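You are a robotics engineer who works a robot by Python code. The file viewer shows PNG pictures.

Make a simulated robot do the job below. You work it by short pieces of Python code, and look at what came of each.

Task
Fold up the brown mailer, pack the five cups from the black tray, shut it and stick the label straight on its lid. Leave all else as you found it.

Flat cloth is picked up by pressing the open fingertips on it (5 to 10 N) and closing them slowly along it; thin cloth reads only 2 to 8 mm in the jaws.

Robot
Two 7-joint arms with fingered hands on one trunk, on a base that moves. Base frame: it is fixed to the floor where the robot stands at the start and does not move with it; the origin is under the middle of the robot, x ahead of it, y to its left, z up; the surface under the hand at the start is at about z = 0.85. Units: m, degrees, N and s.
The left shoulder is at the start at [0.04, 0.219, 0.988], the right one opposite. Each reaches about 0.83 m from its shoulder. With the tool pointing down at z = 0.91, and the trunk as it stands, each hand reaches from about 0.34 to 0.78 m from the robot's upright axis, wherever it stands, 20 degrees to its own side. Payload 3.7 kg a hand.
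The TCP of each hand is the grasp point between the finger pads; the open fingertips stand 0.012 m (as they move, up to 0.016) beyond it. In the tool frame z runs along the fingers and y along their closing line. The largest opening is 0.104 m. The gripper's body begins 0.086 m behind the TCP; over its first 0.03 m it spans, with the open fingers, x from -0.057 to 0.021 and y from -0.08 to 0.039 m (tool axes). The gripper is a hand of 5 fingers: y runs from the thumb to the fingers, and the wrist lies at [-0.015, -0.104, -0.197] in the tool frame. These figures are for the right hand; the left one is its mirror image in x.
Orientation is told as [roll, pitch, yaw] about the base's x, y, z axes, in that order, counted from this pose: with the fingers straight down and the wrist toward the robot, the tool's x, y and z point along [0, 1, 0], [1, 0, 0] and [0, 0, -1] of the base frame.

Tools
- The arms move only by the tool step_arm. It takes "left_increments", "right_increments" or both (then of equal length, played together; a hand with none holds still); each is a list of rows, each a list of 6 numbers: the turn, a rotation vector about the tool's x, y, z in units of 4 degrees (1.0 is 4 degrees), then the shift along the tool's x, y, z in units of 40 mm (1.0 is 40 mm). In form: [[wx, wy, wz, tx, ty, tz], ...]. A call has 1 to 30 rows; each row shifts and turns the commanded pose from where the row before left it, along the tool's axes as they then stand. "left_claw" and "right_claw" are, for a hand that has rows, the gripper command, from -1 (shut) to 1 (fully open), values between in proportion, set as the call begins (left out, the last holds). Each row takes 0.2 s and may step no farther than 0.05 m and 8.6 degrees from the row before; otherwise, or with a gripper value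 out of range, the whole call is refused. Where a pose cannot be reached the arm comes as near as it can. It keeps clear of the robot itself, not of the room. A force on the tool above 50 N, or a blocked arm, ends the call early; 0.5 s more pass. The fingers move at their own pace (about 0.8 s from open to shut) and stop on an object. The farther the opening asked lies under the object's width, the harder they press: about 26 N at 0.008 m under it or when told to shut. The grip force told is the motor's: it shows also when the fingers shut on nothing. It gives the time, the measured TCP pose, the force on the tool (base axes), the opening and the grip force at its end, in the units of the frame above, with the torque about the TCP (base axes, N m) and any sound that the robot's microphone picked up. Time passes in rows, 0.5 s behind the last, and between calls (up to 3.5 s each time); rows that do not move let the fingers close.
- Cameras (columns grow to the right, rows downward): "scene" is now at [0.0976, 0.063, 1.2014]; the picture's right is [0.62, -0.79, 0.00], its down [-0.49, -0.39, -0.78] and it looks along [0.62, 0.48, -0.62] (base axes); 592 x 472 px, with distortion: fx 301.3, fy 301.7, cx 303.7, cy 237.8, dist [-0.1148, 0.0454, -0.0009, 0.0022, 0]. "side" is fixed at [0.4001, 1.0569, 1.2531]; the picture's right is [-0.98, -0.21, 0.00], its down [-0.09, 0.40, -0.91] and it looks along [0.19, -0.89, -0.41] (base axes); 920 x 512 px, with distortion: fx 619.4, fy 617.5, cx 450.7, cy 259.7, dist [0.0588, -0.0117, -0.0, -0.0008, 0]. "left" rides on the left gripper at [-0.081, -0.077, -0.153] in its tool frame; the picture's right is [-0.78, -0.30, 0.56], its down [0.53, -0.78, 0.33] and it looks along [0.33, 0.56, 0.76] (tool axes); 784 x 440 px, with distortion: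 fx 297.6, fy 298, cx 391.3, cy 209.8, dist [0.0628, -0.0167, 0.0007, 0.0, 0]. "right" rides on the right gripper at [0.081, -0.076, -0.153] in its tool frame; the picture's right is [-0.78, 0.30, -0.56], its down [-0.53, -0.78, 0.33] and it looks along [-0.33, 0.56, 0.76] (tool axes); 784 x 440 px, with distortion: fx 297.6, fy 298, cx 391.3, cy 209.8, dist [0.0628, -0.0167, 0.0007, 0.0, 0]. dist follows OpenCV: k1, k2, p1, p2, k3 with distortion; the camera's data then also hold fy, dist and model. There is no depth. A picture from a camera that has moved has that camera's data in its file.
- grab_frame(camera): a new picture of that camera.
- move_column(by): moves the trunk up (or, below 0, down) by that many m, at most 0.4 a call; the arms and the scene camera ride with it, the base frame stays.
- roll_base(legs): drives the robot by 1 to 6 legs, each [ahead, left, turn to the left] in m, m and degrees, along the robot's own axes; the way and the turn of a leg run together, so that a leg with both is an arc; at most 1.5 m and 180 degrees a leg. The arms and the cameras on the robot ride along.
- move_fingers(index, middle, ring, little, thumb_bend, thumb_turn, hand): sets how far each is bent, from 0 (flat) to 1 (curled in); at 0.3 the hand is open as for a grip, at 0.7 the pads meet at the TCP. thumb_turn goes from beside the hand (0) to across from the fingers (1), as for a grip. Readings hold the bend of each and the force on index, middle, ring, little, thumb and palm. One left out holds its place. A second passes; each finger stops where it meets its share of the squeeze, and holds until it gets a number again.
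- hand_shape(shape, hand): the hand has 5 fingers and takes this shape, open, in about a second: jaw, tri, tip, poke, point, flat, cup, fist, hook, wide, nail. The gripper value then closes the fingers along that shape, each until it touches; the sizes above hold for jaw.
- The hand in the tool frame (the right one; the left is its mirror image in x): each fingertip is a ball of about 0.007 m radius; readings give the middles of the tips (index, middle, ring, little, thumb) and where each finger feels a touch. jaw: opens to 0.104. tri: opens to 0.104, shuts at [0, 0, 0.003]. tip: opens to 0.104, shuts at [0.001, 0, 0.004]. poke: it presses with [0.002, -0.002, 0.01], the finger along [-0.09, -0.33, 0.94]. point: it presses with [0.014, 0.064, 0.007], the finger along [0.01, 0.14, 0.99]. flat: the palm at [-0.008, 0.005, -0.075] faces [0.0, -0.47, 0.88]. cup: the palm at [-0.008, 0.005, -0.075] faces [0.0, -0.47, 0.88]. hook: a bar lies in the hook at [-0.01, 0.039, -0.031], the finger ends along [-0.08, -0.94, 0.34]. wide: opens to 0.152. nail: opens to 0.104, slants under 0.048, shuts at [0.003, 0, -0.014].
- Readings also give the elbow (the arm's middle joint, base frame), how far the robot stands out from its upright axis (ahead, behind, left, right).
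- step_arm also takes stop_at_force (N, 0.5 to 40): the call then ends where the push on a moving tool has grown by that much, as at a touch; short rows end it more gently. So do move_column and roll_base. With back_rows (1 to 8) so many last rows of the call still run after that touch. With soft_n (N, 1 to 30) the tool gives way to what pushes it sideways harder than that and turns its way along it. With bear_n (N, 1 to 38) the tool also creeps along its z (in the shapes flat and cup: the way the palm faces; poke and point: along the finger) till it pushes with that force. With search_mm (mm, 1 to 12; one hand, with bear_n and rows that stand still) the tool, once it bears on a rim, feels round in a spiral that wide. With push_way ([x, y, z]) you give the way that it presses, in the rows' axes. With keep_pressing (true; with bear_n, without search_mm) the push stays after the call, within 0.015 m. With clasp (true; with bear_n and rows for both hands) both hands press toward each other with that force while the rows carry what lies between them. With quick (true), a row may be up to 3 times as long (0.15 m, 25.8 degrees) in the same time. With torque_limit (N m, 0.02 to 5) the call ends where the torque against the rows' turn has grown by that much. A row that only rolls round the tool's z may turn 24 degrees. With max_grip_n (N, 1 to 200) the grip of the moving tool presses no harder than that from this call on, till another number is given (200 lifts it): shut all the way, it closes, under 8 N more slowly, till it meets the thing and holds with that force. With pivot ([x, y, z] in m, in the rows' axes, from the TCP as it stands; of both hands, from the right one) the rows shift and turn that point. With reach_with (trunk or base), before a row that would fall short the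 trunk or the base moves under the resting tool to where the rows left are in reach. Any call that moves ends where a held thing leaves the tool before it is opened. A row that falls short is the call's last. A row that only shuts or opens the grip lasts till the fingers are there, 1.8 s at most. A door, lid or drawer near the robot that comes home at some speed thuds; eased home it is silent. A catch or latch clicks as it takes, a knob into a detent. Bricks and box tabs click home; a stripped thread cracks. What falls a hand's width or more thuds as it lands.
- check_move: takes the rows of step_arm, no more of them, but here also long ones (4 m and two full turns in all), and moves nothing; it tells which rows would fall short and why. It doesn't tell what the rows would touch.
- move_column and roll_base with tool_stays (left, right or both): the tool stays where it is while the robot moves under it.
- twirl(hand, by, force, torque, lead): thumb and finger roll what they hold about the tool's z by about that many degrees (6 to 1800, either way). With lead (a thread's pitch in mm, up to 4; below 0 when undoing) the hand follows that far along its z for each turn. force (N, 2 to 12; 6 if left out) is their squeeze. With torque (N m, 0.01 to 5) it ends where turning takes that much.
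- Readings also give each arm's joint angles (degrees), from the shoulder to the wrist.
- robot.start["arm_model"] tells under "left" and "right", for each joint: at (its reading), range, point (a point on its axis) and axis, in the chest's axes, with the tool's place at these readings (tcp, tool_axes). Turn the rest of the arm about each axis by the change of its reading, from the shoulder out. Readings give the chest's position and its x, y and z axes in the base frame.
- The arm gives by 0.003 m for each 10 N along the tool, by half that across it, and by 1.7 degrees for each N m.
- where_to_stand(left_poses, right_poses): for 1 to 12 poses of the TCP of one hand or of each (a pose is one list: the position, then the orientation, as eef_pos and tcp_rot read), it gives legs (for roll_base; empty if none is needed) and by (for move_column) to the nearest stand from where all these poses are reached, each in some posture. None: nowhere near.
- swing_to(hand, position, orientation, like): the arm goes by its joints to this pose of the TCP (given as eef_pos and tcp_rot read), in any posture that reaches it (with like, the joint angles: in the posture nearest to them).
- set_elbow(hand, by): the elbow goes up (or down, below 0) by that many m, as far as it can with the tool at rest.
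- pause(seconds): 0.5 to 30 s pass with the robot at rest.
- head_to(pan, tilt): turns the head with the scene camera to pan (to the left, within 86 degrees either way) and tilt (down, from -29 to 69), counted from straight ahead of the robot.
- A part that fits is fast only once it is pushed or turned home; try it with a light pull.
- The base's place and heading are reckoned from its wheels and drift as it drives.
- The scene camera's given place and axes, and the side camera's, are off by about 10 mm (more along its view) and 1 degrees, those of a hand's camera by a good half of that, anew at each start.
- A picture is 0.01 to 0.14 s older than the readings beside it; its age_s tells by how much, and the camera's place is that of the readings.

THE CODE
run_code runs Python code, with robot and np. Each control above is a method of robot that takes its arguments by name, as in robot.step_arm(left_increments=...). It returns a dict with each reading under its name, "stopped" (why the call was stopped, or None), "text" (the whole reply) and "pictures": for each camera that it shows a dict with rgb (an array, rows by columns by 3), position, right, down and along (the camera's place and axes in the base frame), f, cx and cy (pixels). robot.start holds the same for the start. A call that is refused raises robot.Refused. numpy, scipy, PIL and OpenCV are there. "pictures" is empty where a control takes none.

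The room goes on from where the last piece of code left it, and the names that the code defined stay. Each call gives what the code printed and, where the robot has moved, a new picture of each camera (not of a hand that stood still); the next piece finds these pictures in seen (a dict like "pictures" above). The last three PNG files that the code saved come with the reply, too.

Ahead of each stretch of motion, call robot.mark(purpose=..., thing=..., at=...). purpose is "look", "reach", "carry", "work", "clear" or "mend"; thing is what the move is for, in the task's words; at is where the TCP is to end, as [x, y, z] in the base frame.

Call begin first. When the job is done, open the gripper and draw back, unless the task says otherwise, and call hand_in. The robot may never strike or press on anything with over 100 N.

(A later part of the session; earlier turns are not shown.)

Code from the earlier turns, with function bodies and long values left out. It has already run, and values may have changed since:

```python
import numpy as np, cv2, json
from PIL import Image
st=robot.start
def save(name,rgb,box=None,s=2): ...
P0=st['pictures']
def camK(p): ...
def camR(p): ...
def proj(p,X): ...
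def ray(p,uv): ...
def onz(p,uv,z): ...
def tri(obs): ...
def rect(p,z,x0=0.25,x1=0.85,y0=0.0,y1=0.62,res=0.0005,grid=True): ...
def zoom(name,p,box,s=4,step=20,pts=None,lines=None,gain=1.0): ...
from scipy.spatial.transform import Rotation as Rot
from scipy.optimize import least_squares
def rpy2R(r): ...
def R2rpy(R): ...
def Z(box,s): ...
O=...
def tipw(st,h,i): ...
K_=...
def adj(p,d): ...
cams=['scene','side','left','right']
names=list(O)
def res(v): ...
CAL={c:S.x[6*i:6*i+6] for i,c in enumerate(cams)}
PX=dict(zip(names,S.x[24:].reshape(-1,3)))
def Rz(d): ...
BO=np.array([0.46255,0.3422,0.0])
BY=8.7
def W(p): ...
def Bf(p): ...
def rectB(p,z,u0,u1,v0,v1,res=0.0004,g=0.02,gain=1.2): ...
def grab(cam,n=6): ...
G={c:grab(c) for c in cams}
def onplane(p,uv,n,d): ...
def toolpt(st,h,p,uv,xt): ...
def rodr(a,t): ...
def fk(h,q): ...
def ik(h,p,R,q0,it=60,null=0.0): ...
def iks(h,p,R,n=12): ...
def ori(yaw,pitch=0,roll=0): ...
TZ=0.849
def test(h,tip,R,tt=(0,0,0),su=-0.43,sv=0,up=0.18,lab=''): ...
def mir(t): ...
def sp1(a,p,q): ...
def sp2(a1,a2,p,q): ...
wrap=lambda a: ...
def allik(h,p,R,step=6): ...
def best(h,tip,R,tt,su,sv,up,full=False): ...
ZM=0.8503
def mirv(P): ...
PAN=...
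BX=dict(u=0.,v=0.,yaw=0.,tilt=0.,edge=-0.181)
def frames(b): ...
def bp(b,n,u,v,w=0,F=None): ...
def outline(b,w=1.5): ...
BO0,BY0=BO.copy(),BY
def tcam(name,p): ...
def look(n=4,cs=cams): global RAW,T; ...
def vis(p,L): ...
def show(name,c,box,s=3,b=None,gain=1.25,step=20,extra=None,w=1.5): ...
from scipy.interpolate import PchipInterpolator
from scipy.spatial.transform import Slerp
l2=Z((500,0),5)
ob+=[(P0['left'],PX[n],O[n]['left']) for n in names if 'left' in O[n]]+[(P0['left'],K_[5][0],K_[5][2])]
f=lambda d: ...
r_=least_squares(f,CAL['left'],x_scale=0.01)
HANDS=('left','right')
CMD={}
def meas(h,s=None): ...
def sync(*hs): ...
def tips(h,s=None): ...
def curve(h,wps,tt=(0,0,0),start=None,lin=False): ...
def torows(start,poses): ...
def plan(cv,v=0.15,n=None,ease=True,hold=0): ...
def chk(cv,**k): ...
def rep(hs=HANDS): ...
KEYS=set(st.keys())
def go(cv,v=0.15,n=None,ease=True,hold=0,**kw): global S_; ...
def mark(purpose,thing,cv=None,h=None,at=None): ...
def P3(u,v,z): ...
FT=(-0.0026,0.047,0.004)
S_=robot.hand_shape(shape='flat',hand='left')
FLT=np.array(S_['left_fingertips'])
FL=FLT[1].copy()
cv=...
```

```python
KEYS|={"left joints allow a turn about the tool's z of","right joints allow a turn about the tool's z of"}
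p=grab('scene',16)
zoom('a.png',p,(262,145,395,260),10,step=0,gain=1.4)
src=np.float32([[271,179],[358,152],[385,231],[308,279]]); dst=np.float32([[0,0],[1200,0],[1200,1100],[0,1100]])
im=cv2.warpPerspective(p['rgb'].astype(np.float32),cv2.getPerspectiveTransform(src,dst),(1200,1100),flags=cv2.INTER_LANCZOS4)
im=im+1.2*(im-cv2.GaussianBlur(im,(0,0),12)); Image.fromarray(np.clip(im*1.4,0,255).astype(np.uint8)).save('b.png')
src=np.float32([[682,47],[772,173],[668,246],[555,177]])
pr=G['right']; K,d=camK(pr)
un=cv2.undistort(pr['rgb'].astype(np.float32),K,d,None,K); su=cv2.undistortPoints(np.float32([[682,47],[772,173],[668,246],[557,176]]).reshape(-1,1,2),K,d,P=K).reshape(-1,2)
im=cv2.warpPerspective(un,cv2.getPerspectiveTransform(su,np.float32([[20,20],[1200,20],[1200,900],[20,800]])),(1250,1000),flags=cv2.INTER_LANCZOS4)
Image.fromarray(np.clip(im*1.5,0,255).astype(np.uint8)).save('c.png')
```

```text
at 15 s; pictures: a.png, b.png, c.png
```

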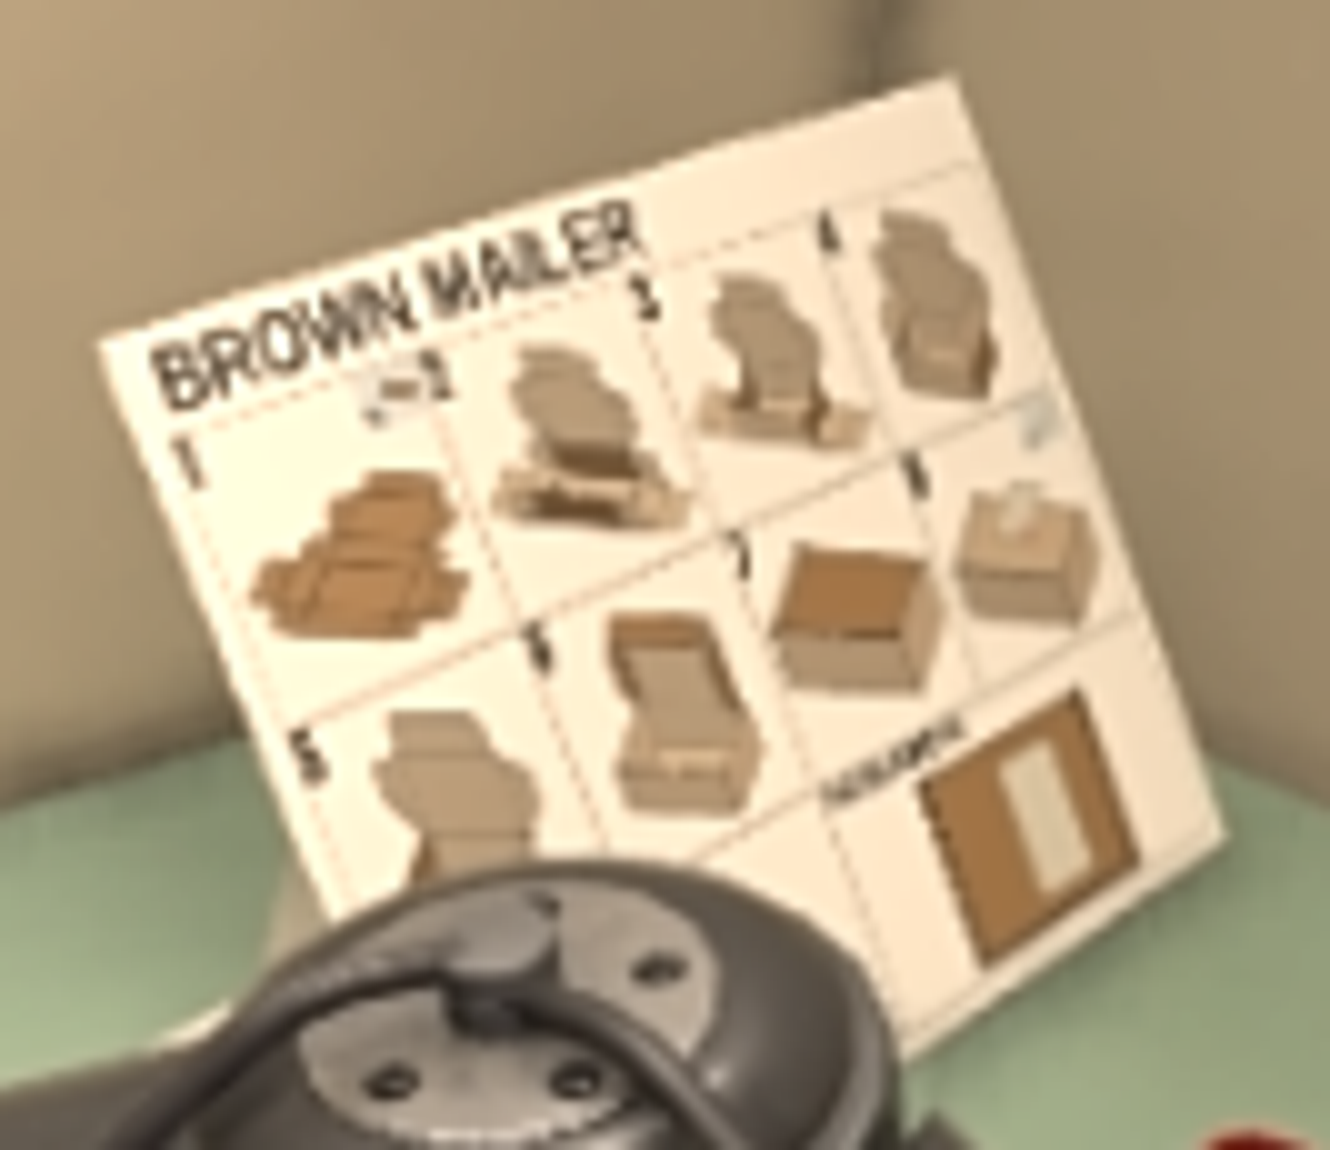

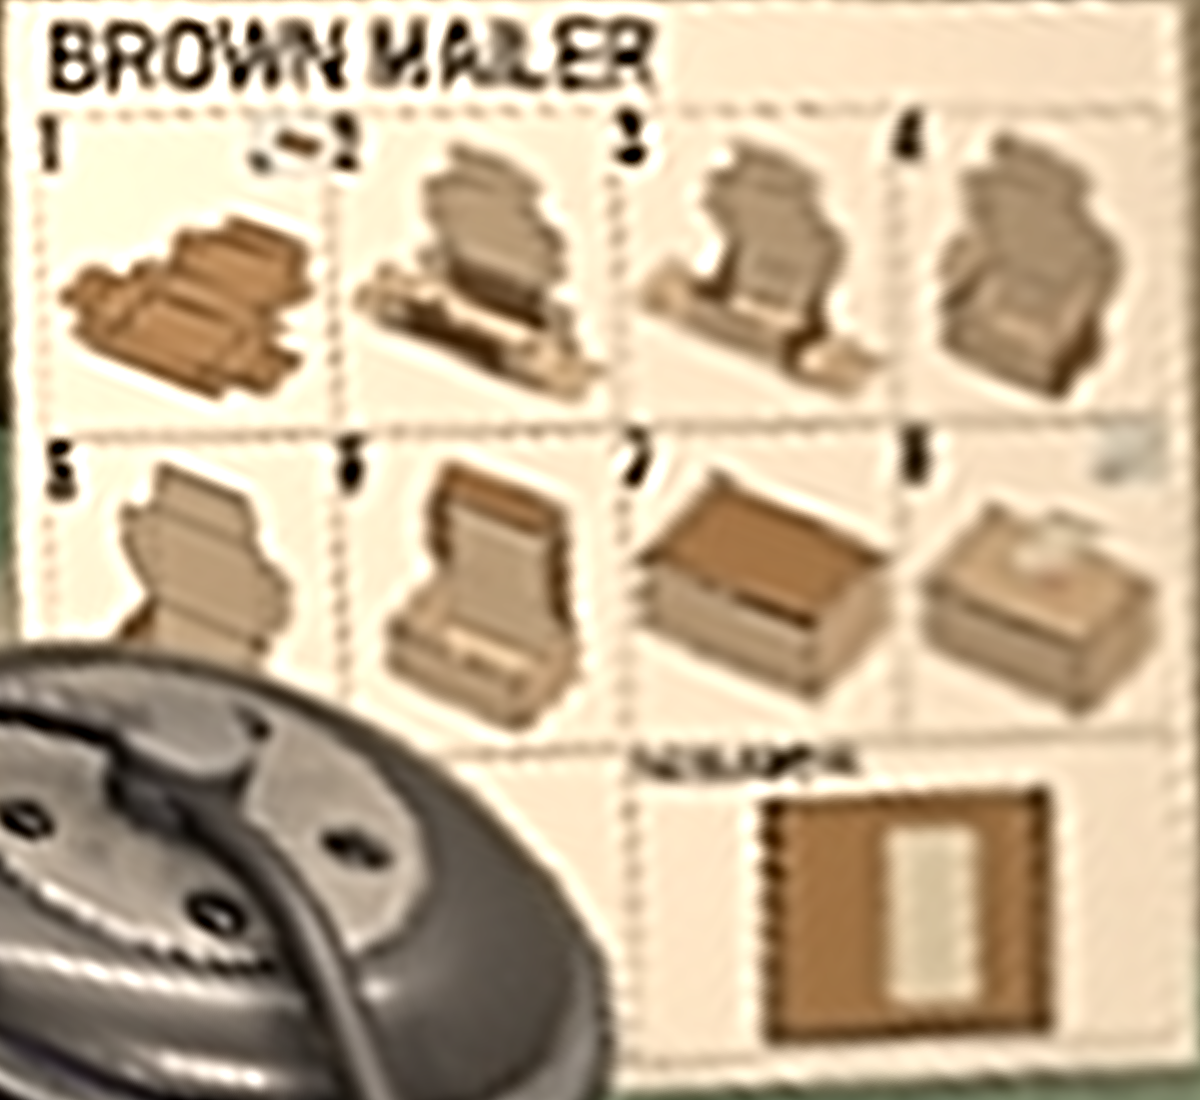

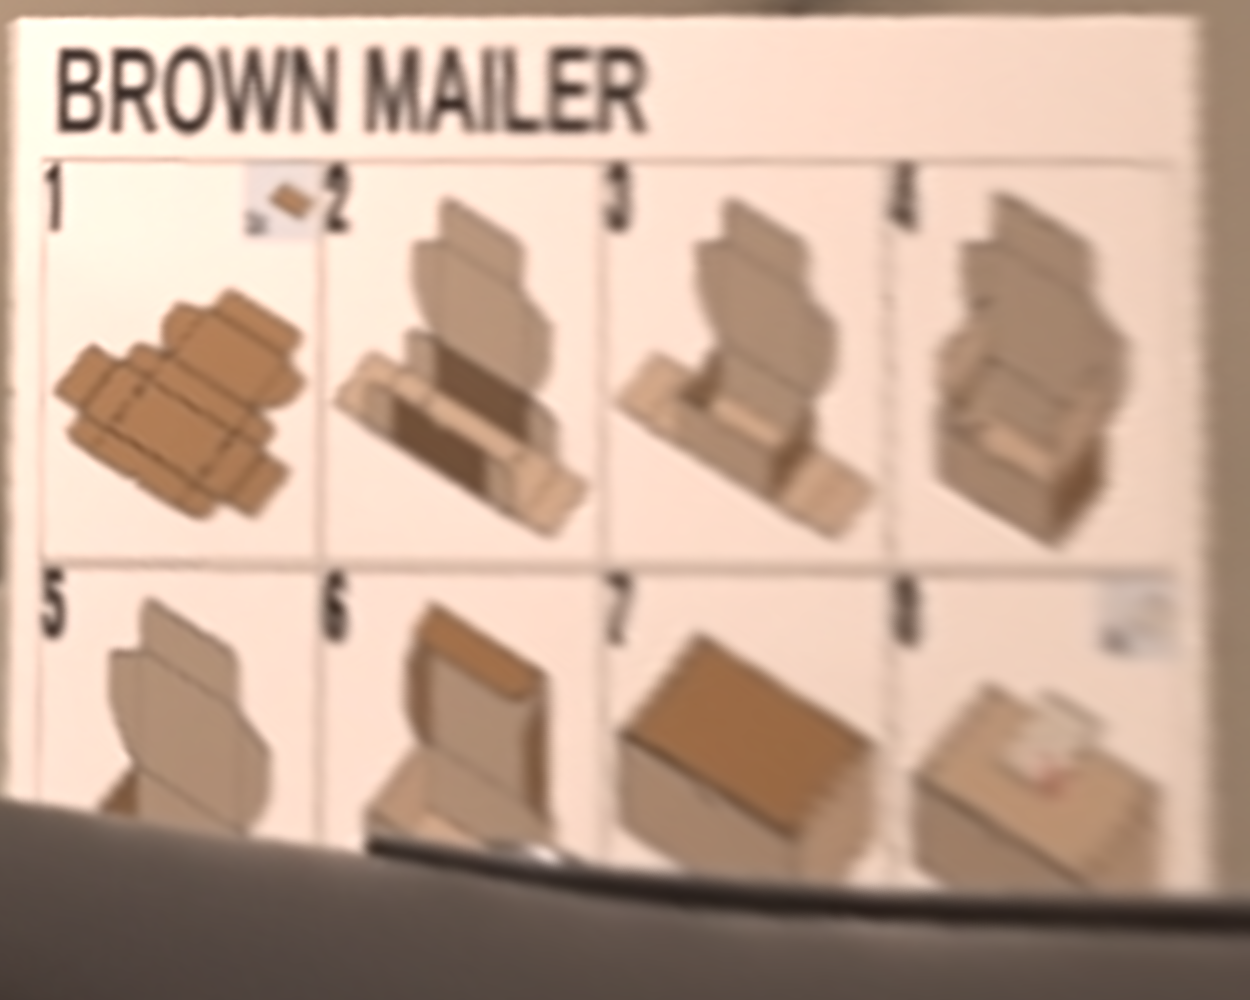

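```python
CARD=p
robot.mark(purpose='look',thing='brown mailer',at=list(S_['right_eef_pos']))
S_=robot.head_to(pan=0,tilt=50); rep()
sync()
p,R=CMD['right']
cv={'right':curve('right',[(p+[0.001,0,-0.020],None)])}
mark('reach','brown mailer',cv)
go(cv,n=5,ease=False,stop_at_force=5)
print(np.round((tips('right')-[0,0,TZ])*1e3,1).tolist())
print(S_['text'][:1500])
```

```text
t 16.1 stopped: None {}
  left tcp [  6.2 315.7  24.3] err [ 2.2 -2.5  1.8] 0.0deg F [ 0.6 -0.5 -0.5] ff [0.0, 0.1, 0.0, 0.0, 0.0, 0.0] open 0.0 q [64, 34, -30, 32, 90, -94, -90] elb z 0.20
  right tcp [-25.5  -9.6  30.3] err [-0.8 -2.2 -0.2] 0.4deg F [-0.5  0.2  0. ] ff [0.0, 0.0, 0.0, 0.0, 0.0, 0.0] open 0.0811 q [91, 13, -102, 86, -123, 71, -96] elb z 0.30
  extra {'right_touch': [None, [-0.0068, 0.0479, 0.0125], None, None, None], 'stopped in row 5 (right hand)': "the force on the tool changed by as much as was asked; the commanded pose now lies on the row's line, as far along as the tool got"}
t 17.8 stopped: stopped in row 5 (right hand): the force on the tool changed by as much as was asked; the commanded pose now lies on the row's line, as far along as the tool got {}
  left tcp [  6.2 315.6  24.4] err [-0.  -0.1  0.1] 0.1deg F [-0.2  0.5  1.1] ff [0.0, 0.1, 0.0, 0.0, 0.0, 0.0] open 0.0 q [64, 34, -30, 32, 90, -94, -90] elb z 0.20
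  right tcp [-22.5  -9.4  17.7] err [0. 0. 0.] 0.0deg F [-0.   0.6  1. ] ff [0.0, 1.4, 0.0, 0.1, 0.1, 0.0] open 0.081 q [89, 13, -103, 86, -125, 70, -95] elb z 0.29
[[23.8, -3.2, 11.3], [23.7, -20.5, 12.2], [25.0, -37.3, 15.9], [24.9, -52.7, 30.3], [-70.5, -8.5, 16.5]]
clock: 17.8
left_eef_pos: [0.4209, 0.6551, 0.8734]
left_tcp_rot: [0.0, -12.0, -69.4]
left_ft_force: [-0.3, 0.5, 1.1]
left_ft_torque: [-0.04, 0.01, 0.01]
left_opening: 0.0
left_grip_force: 0.1
left_shape: flat
left_bend: [0.01, 0.0, 0.0, 0.04, 0.32, 0.0]
left_finger forces: [0.0, 0.1, 0.0, 0.0, 0.0, 0.0]
left_fingertips: [[-0.0108, 0.0926, -0.0209], [0.0106, 0.1062, -0.0207], [0.0329, 0.0967, -0.0239], [0.0549, 0.0723, -0.0322], [-0.0407, 0.0572, -0.0465]]
left_joint angles: [64.4, 34.4, -29.8, 32.4, 90.4, -94.5, -90.2]
left_elbow: [0.1193, 0.6599, 1.0464]
right_eef_pos: [0.4417, 0.3295, 0.8667]
right_tcp_rot: [0.0, 2.6, 8.4]
right_ft_force: [-0.1, 0.6, 1.0]
right_ft_torque: [0.02, -0.09, -0.01]
right_opening: 0.081
right_grip_force: 0.1
right_shape: jaw
right_bend: [0.39, 0.39, 0.39, 0.4, 0.38, 0.98]
right_finger forces: [0.0, 1.4, 0.0, 0.1, 0.1, 0.0]
right_fingertips: [[0.0064, 0.0465, 0.0043], [-0.0109, 0.0465, 0.0034], [-0.0277, 0.0477, -0.0004], [-0.0431, 0.047, -0.0147], [0.0006, -0.0479, 0.0034]]
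right_touch: [-, [-0.0068, 0.0479, 0.0125], -, -, -]
right_joint angles: [89.4, 12.7, -103.3, 85.8, -125.1, 69.9, -95.4]
right_elbow: [0.2891, 0.0174, 1.1397]
right joints allow a turn about the tool's z of: [80.0, -50.0]
trunk travel left (down, up): [-0.384, 0.088]
robot x, y, heading: [-0.1017, 0.2283, 9.3]
stands out: [0.66, 0.353, 0.537, 0.335]
chest position: [-0.1014, 0.2314, 1.1454]
chest axes: [[0.987, 0.1607, -0.0029], [-0.1608, 0.987, -0.0014], [0.0026, 0.0019, 1.0]]
at 18 s; pictures: scene, right, side
```

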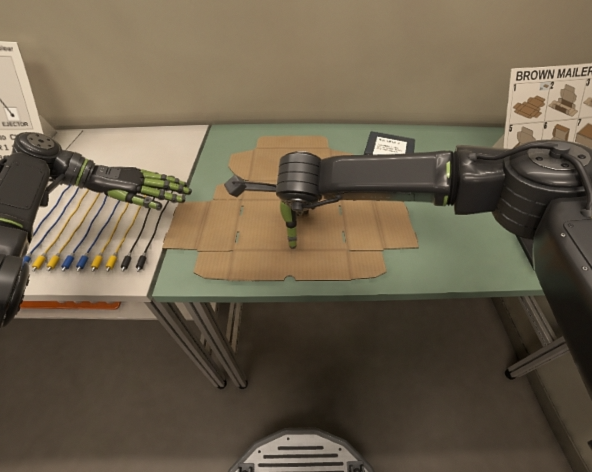

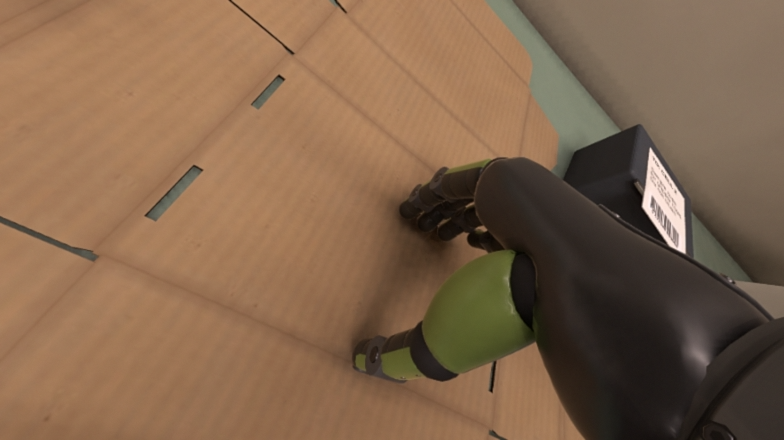

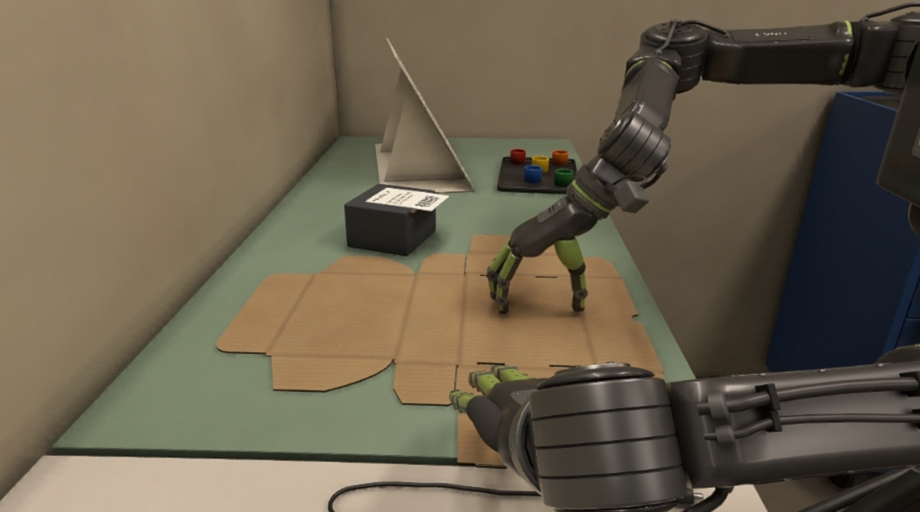

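```python
KEYS|={'left_touch','right_touch'}
p,R=CMD['right']; t0=p+R@FT
cv={'right':curve('right',[(t0+[0,0,-0.0012],ori(0,-3,-4)),(t0+[-0.04,0,-0.0012],None)],FT,lin=True)}
mark('work','brown mailer',cv)
go(cv,v=0.04,ease=False,bear_n=7)
print(np.round((tips('right')-[0,0,TZ])*1e3,1).tolist(),S_['right_touch'])
look(3); BX['u']=-0.038
show('a.png','side',(200,170,720,490),3,BX); show('b.png','scene',(150,120,440,310),5,BX)
```

```text
t 19.7 stopped: None {}
  left tcp [  6.  315.8  24.3] err [-0.2  0.1  0. ] 0.2deg F [-0.7  0.3  0. ] ff [0.0, 0.0, 0.0, 0.0, 0.0, 0.1] open 0.0 q [64, 34, -30, 32, 90, -94, -90] elb z 0.20
  right tcp [-61.9  -8.   17.1] err [0. 0. 0.] 0.0deg F [2.  0.1 6. ] ff [2.6, 2.6, 0.0, 0.0, 0.0, 0.0] open 0.0805 q [91, 12, -105, 94, -126, 76, -90] elb z 0.30
[[-14.3, -2.0, 11.4], [-17.1, -19.2, 12.9], [-14.2, -35.7, 17.2], [-14.2, -50.2, 32.5], [-109.9, -7.6, 15.8]] [[0.0091, 0.0532, 0.0115], [-0.007, 0.0463, 0.0117], None, None, None]
at 20 s; pictures: scene, right, side, a.png, b.png
```

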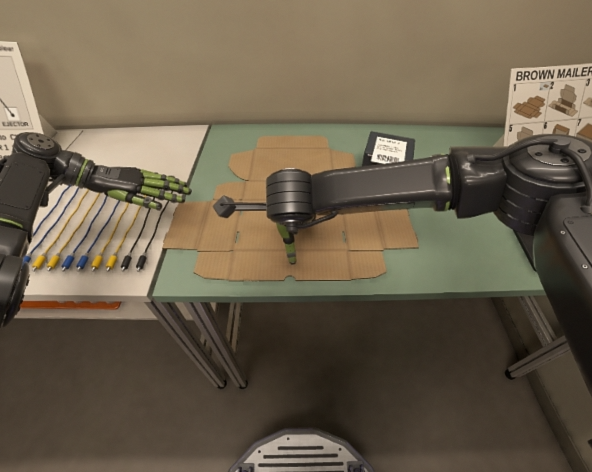

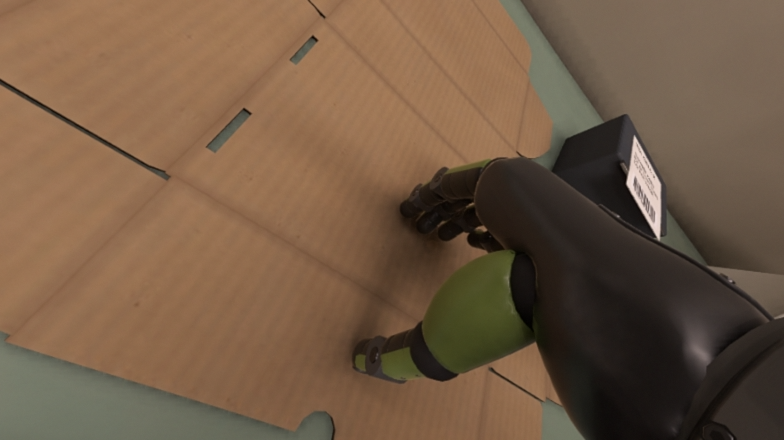

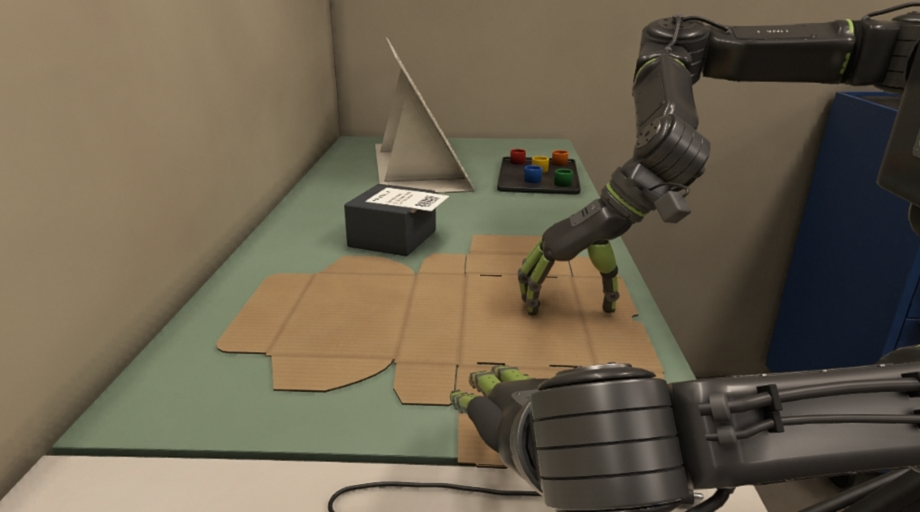

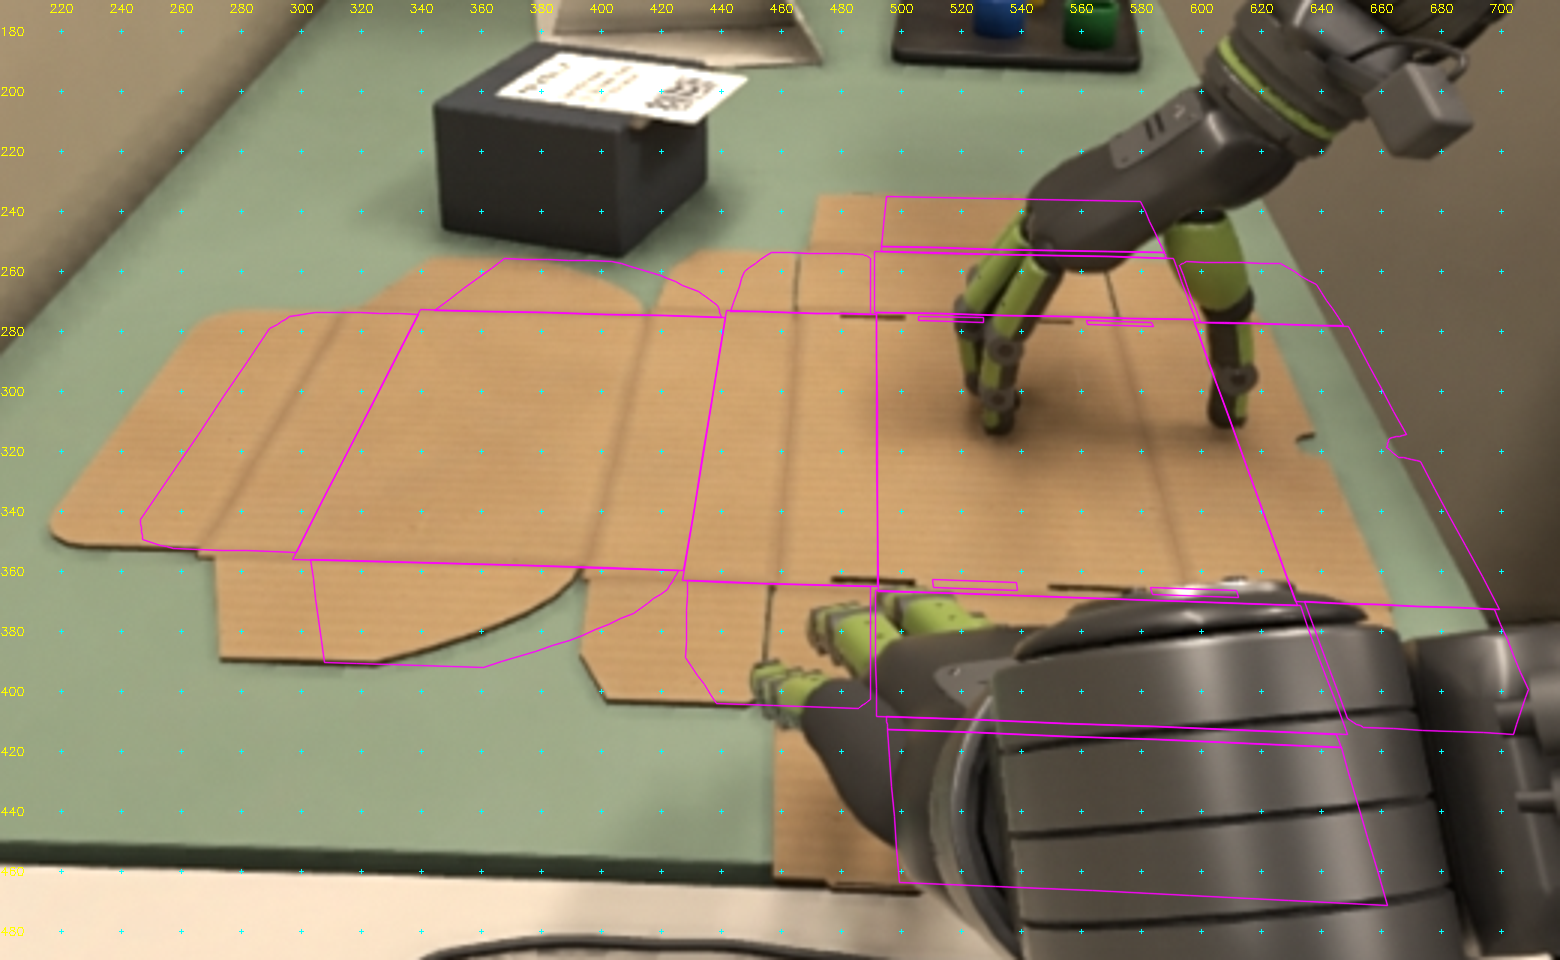

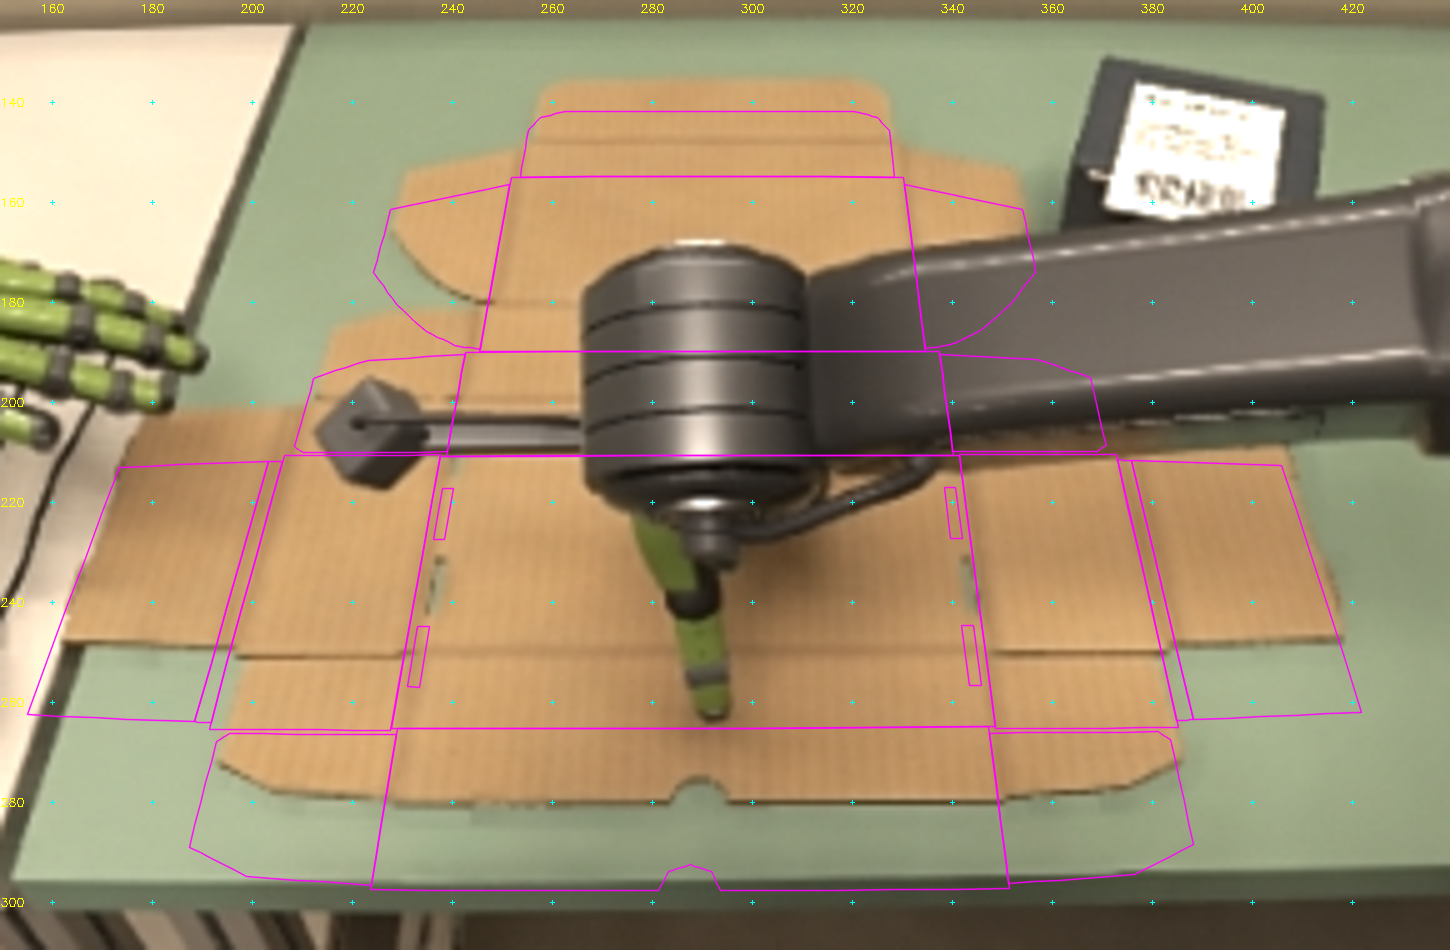

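```python
BX['u']=0
MID=np.array([0.003,0,0.0025])
p,R=CMD['right']; t0=p+R@MID
cv={'right':curve('right',[(t0+[0.008,0,0.008],None),(P3(-15,-2,20),ori(-2,0.6,-10)),(P3(-5,0,12.5),None)],MID)}
mark('mend','brown mailer',cv)
go(cv,v=0.08,right_claw=1.0)
print(np.round((tips('right')-[0,0,TZ])*1e3,1).tolist(),S_.get('right_touch'))
p,R=CMD['right']
cv={'right':curve('right',[(p+[0,0,-0.003],None),(p+[-0.003,0,-0.0035],None),(p+[-0.02,0,-0.0035],None)],lin=True)}
mark('work','brown mailer',cv)
go(cv,v=0.015,ease=False,bear_n=7)
print(np.round((tips('right')-[0,0,TZ])*1e3,1).tolist(),S_.get('right_touch'),S_['right_fingertips'])
look(3); BX['u']=-0.018
show('a.png','side',(200,170,720,490),3,BX)
```

```text
t 21.0 stopped: None {}
  left tcp [  5.7 315.7  24.6] err [-0.5 -0.   0.3] 0.2deg F [-0.1 -0.9 -0.3] ff [0.1, 0.0, 0.1, 0.0, 0.0, 0.1] open 0.0 q [64, 34, -30, 33, 90, -94, -90] elb z 0.20
  right tcp [-7.2 -3.9 13.7] err [-2.1 -1.3 -1.8] 0.7deg F [-1.5  1.1  3.2] ff [3.2, 0.1, 0.0, 0.1, 0.0, 0.0] open 0.0966 q [90, 4, -107, 76, -125, 76, -98] elb z 0.29
[[46.9, -0.8, 8.4], [52.2, -17.4, 11.9], [52.3, -33.2, 18.3], [48.2, -43.6, 40.2], [-66.9, -2.4, 13.2]] [[0.0057, 0.054, 0.009], None, None, None, None]
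t 23.2 stopped: None {}
  left tcp [  5.9 316.   24.3] err [-0.3  0.3  0. ] 0.2deg F [-0.   1.3 -0.3] ff [0.0, 0.1, 0.0, 0.0, 0.0, 0.0] open 0.0 q [64, 34, -30, 32, 90, -94, -90] elb z 0.20
  right tcp [-23.   -3.   13.6] err [0. 0. 0.] 0.0deg F [2.7 0.3 8.7] ff [1.2, 5.1, 0.0, 0.0, 1.5, 0.1] open 0.095 q [91, 5, -108, 81, -127, 78, -94] elb z 0.29
[[34.7, 0.5, 10.4], [36.5, -16.5, 12.7], [36.5, -32.3, 19.2], [32.1, -42.6, 41.1], [-82.4, 0.4, 12.0]] [[0.0068, 0.0567, 0.0095], [-0.0059, 0.0621, 0.0113], None, None, [0.003, -0.0637, 0.008]] [[0.0059, 0.0575, 0.0029], [-0.0112, 0.0598, 0.0037], [-0.0279, 0.0604, 0.0002], [-0.0421, 0.0566, -0.0195], [0.0016, -0.0595, 0.0006]]
at 25 s; pictures: scene, right, side, a.png
```

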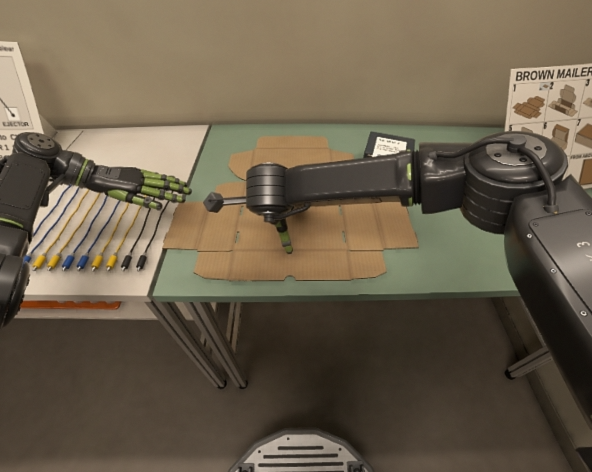

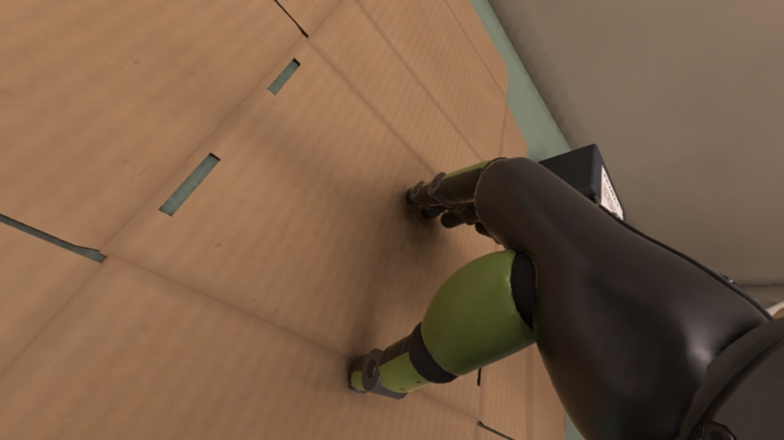

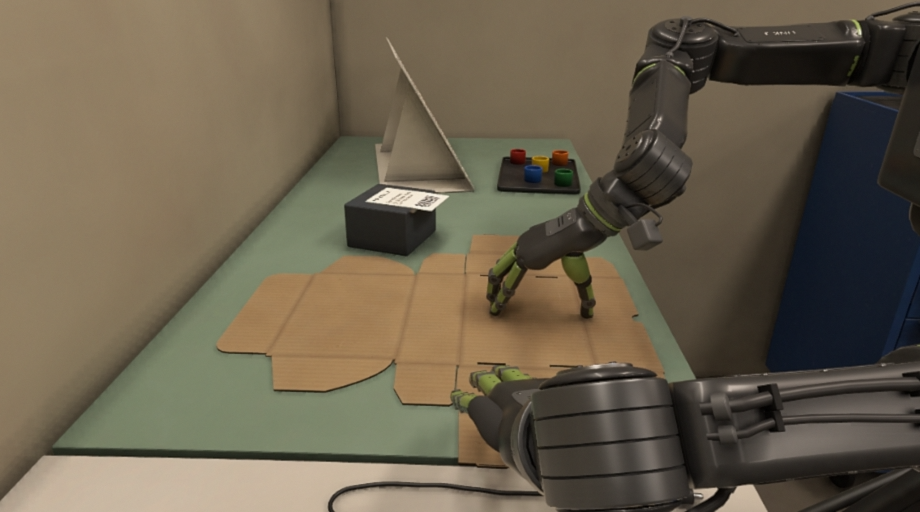

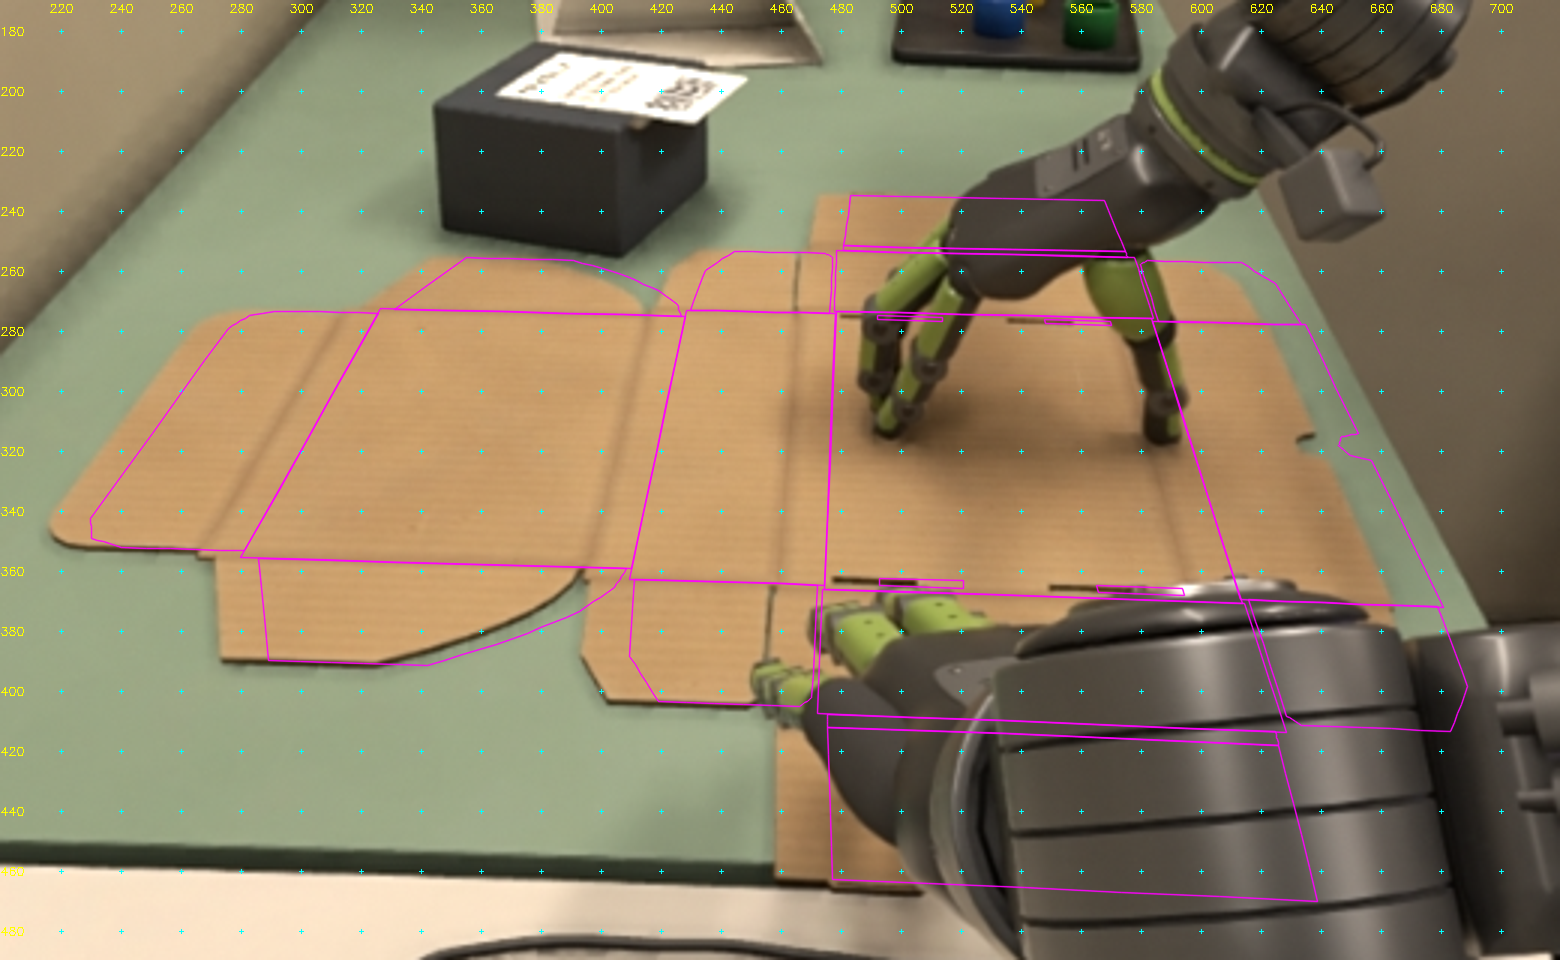

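```python
BX['u']=0
mark('mend','brown mailer',at=CMD['right'][0])
S_=robot.move_fingers(hand='right',middle=0.12,ring=0.12,little=0.12); rep(('right',))
print(S_['right_fingertips'],S_.get('right_touch'),S_['right_bend'])
sync('right')
IT=np.array(S_['right_fingertips'][0]); p,R=CMD['right']; t0=p+R@IT
cv={'right':curve('right',[(t0+[0,0,-0.0005],ori(-2,-3,-8)),(t0+[-0.022,0,-0.0005],None)],IT,lin=True)}
mark('work','brown mailer',cv)
go(cv,v=0.025,ease=False,bear_n=4)
print(np.round((tips('right')-[0,0,TZ])*1e3,1).tolist(),S_.get('right_touch'),S_['right_fingertips'])
look(3); BX['u']=-0.018
show('a.png','side',(200,170,720,490),3,BX)
```

```text
t 25.9 stopped: None {}
  right tcp [-23.9  -2.2  12.4] err [-0.9  0.7 -1.2] 0.6deg F [ 1.8 -0.1  7.4] ff [4.5, 0.0, 0.0, 0.1, 3.3, 0.0] open 0.0974 q [91, 5, -107, 81, -126, 78, -95] elb z 0.29
[[0.0046, 0.0563, 0.0028], [-0.0107, 0.0853, -0.0038], [-0.0304, 0.0842, -0.0108], [-0.0474, 0.063, -0.0231], [0.0001, -0.0562, 0.0014]] [[0.0061, 0.0567, 0.0076], None, None, None, [0.0036, -0.0627, 0.009]] [0.31, 0.14, 0.12, 0.2, 0.13, 0.98]
  extra {'stopped in row 3 (right hand)': 'the held thing left the tool; the commanded pose is now the measured one'}
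t 27.0 stopped: stopped in row 3 (right hand): the held thing left the tool; the commanded pose is now the measured one {}
  left tcp [  6.2 315.8  24.4] err [0.  0.1 0.1] 0.2deg F [-0.2 -0.8  0.4] ff [0.0, 0.0, 0.0, 0.0, 0.0, 0.1] open 0.0 q [64, 34, -30, 33, 90, -94, -90] elb z 0.20
  right tcp [-24.6  -2.1  14.9] err [0. 0. 0.] 0.0deg F [1.7 0.4 2.5] ff [2.4, 0.0, 0.0, 0.1, 0.0, 0.1] open 0.094 q [91, 5, -107, 81, -125, 77, -95] elb z 0.30
[[29.2, -0.1, 9.4], [63.2, -15.0, 20.4], [58.7, -33.4, 29.6], [40.1, -48.0, 46.5], [-79.1, 0.4, 13.2]] [[0.0062, 0.0538, 0.0092], None, None, None, None] [[0.0047, 0.0537, 0.0041], [-0.0106, 0.0881, -0.0049], [-0.0304, 0.0842, -0.0108], [-0.0483, 0.0659, -0.0247], [0.0009, -0.0546, 0.0022]]
at 27 s; pictures: scene, side, a.png
```

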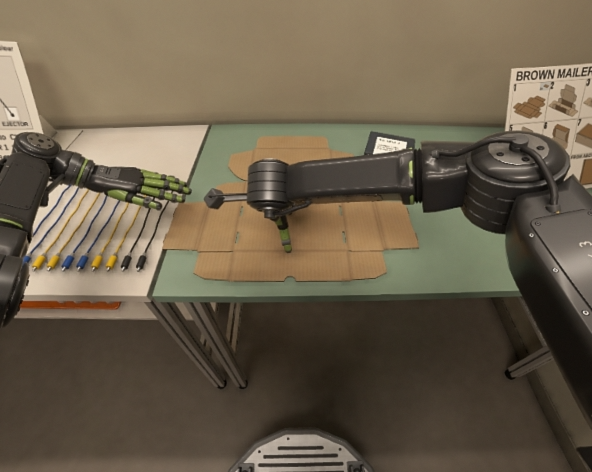

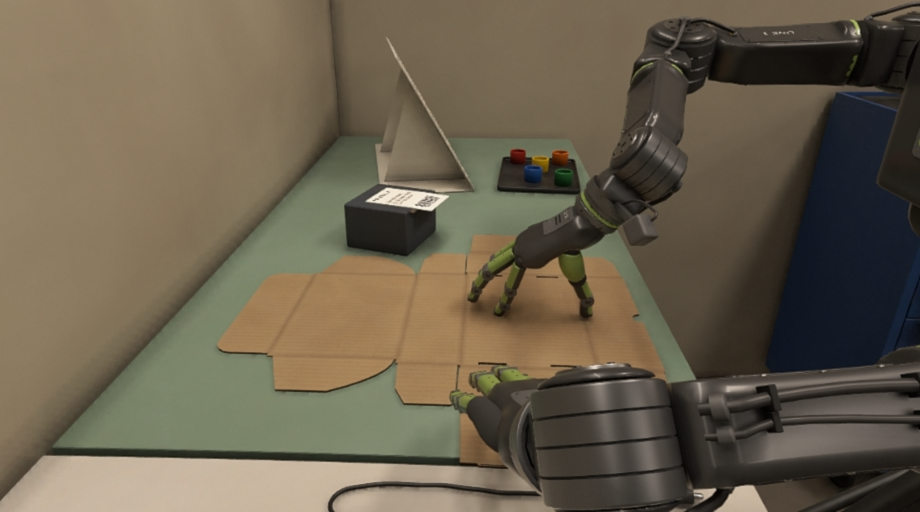

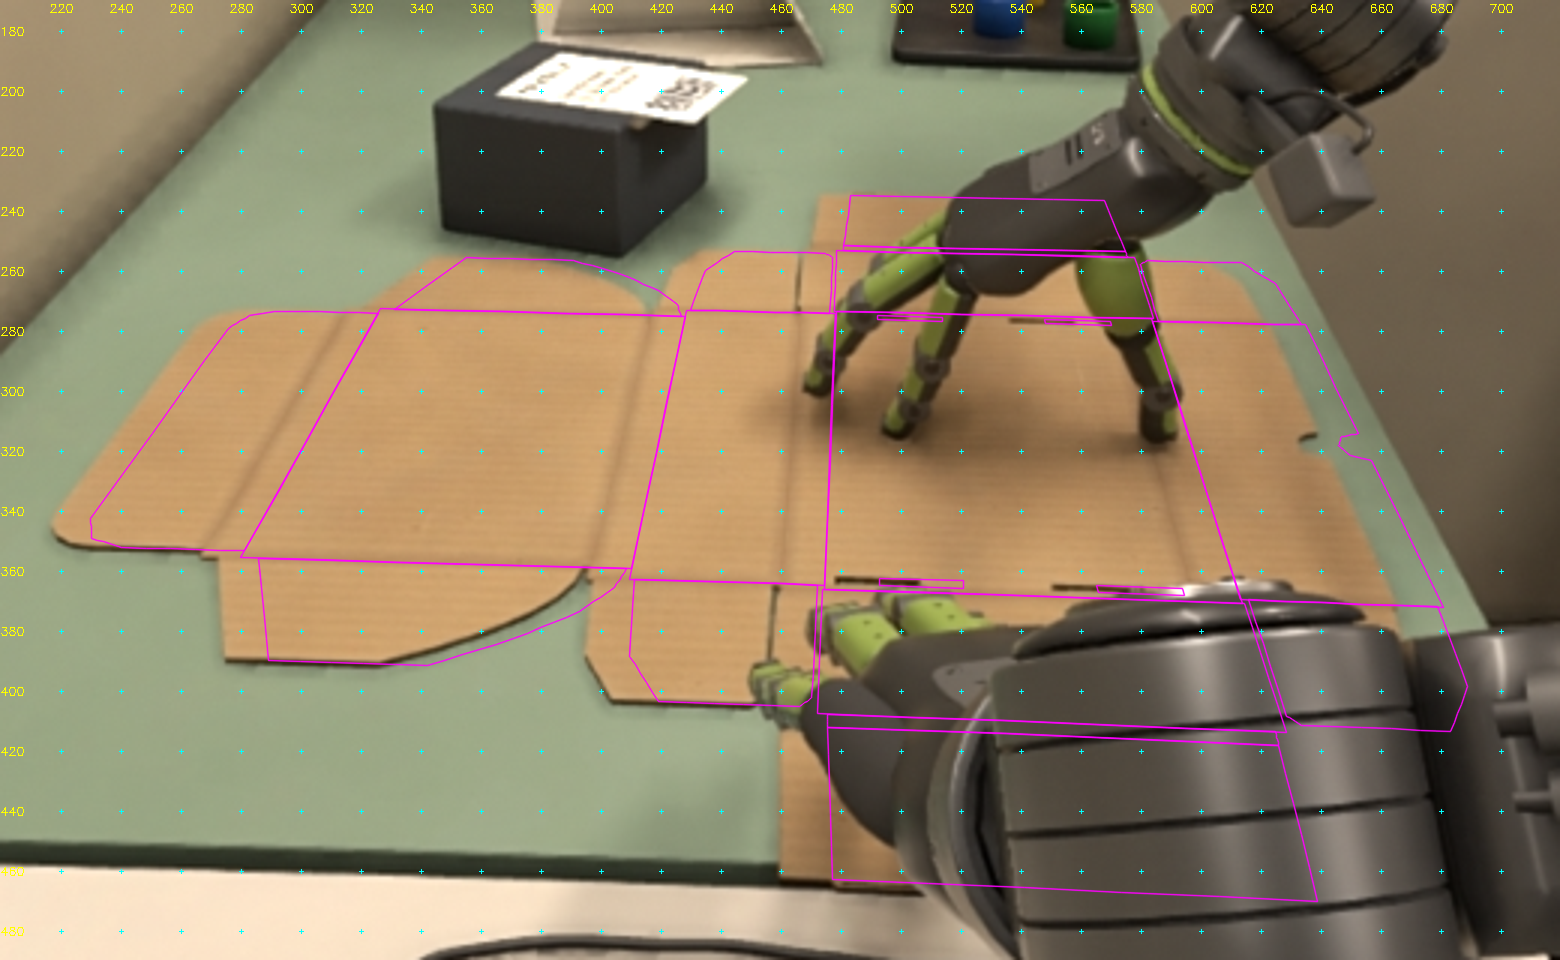

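```python
IT=np.array(S_['right_fingertips'][0]); p,R=CMD['right']; t0=p+R@IT
cv={'right':curve('right',[(t0+[-0.01,0,-0.0006],ori(-2,-5,-8)),(t0+[-0.095,0,-0.0006],None)],IT,lin=True)}
mark('work','brown mailer',cv)
go(cv,v=0.045,ease=True,bear_n=4)
print(np.round((tips('right')-[0,0,TZ])*1e3,1).tolist(),S_.get('right_touch'),S_['right_fingertips'])
look(3); BX['u']=-0.095
show('a.png','side',(250,170,770,490),3,BX); show('b.png','scene',(130,120,450,360),4.5,BX)
```

```text
t 29.8 stopped: None {}
  left tcp [  6.1 315.7  24.4] err [-0.1  0.   0.1] 0.2deg F [-0.1 -1.2  0.7] ff [0.0, 0.1, 0.0, 0.1, 0.1, 0.1] open 0.0 q [64, 34, -30, 32, 90, -94, -90] elb z 0.20
  right tcp [-118.9   -0.7   18.6] err [0. 0. 0.] 0.0deg F [1.4 0.2 2.7] ff [2.9, 0.0, 0.0, 0.1, 0.1, 0.0] open 0.0984 q [92, 9, -106, 101, -123, 86, -82] elb z 0.30
[[-60.7, 1.9, 10.1], [-31.1, -14.2, 17.8], [-35.1, -32.9, 26.7], [-48.7, -47.8, 47.3], [-173.5, 2.2, 20.7]] [[0.0057, 0.0587, 0.0086], None, None, None, None] [[0.0055, 0.0586, 0.0031], [-0.0106, 0.0881, -0.0049], [-0.0304, 0.0842, -0.0108], [-0.0484, 0.0696, -0.028], [0.0009, -0.0546, 0.0022]]
at 30 s; pictures: scene, right, side, a.png, b.png
```

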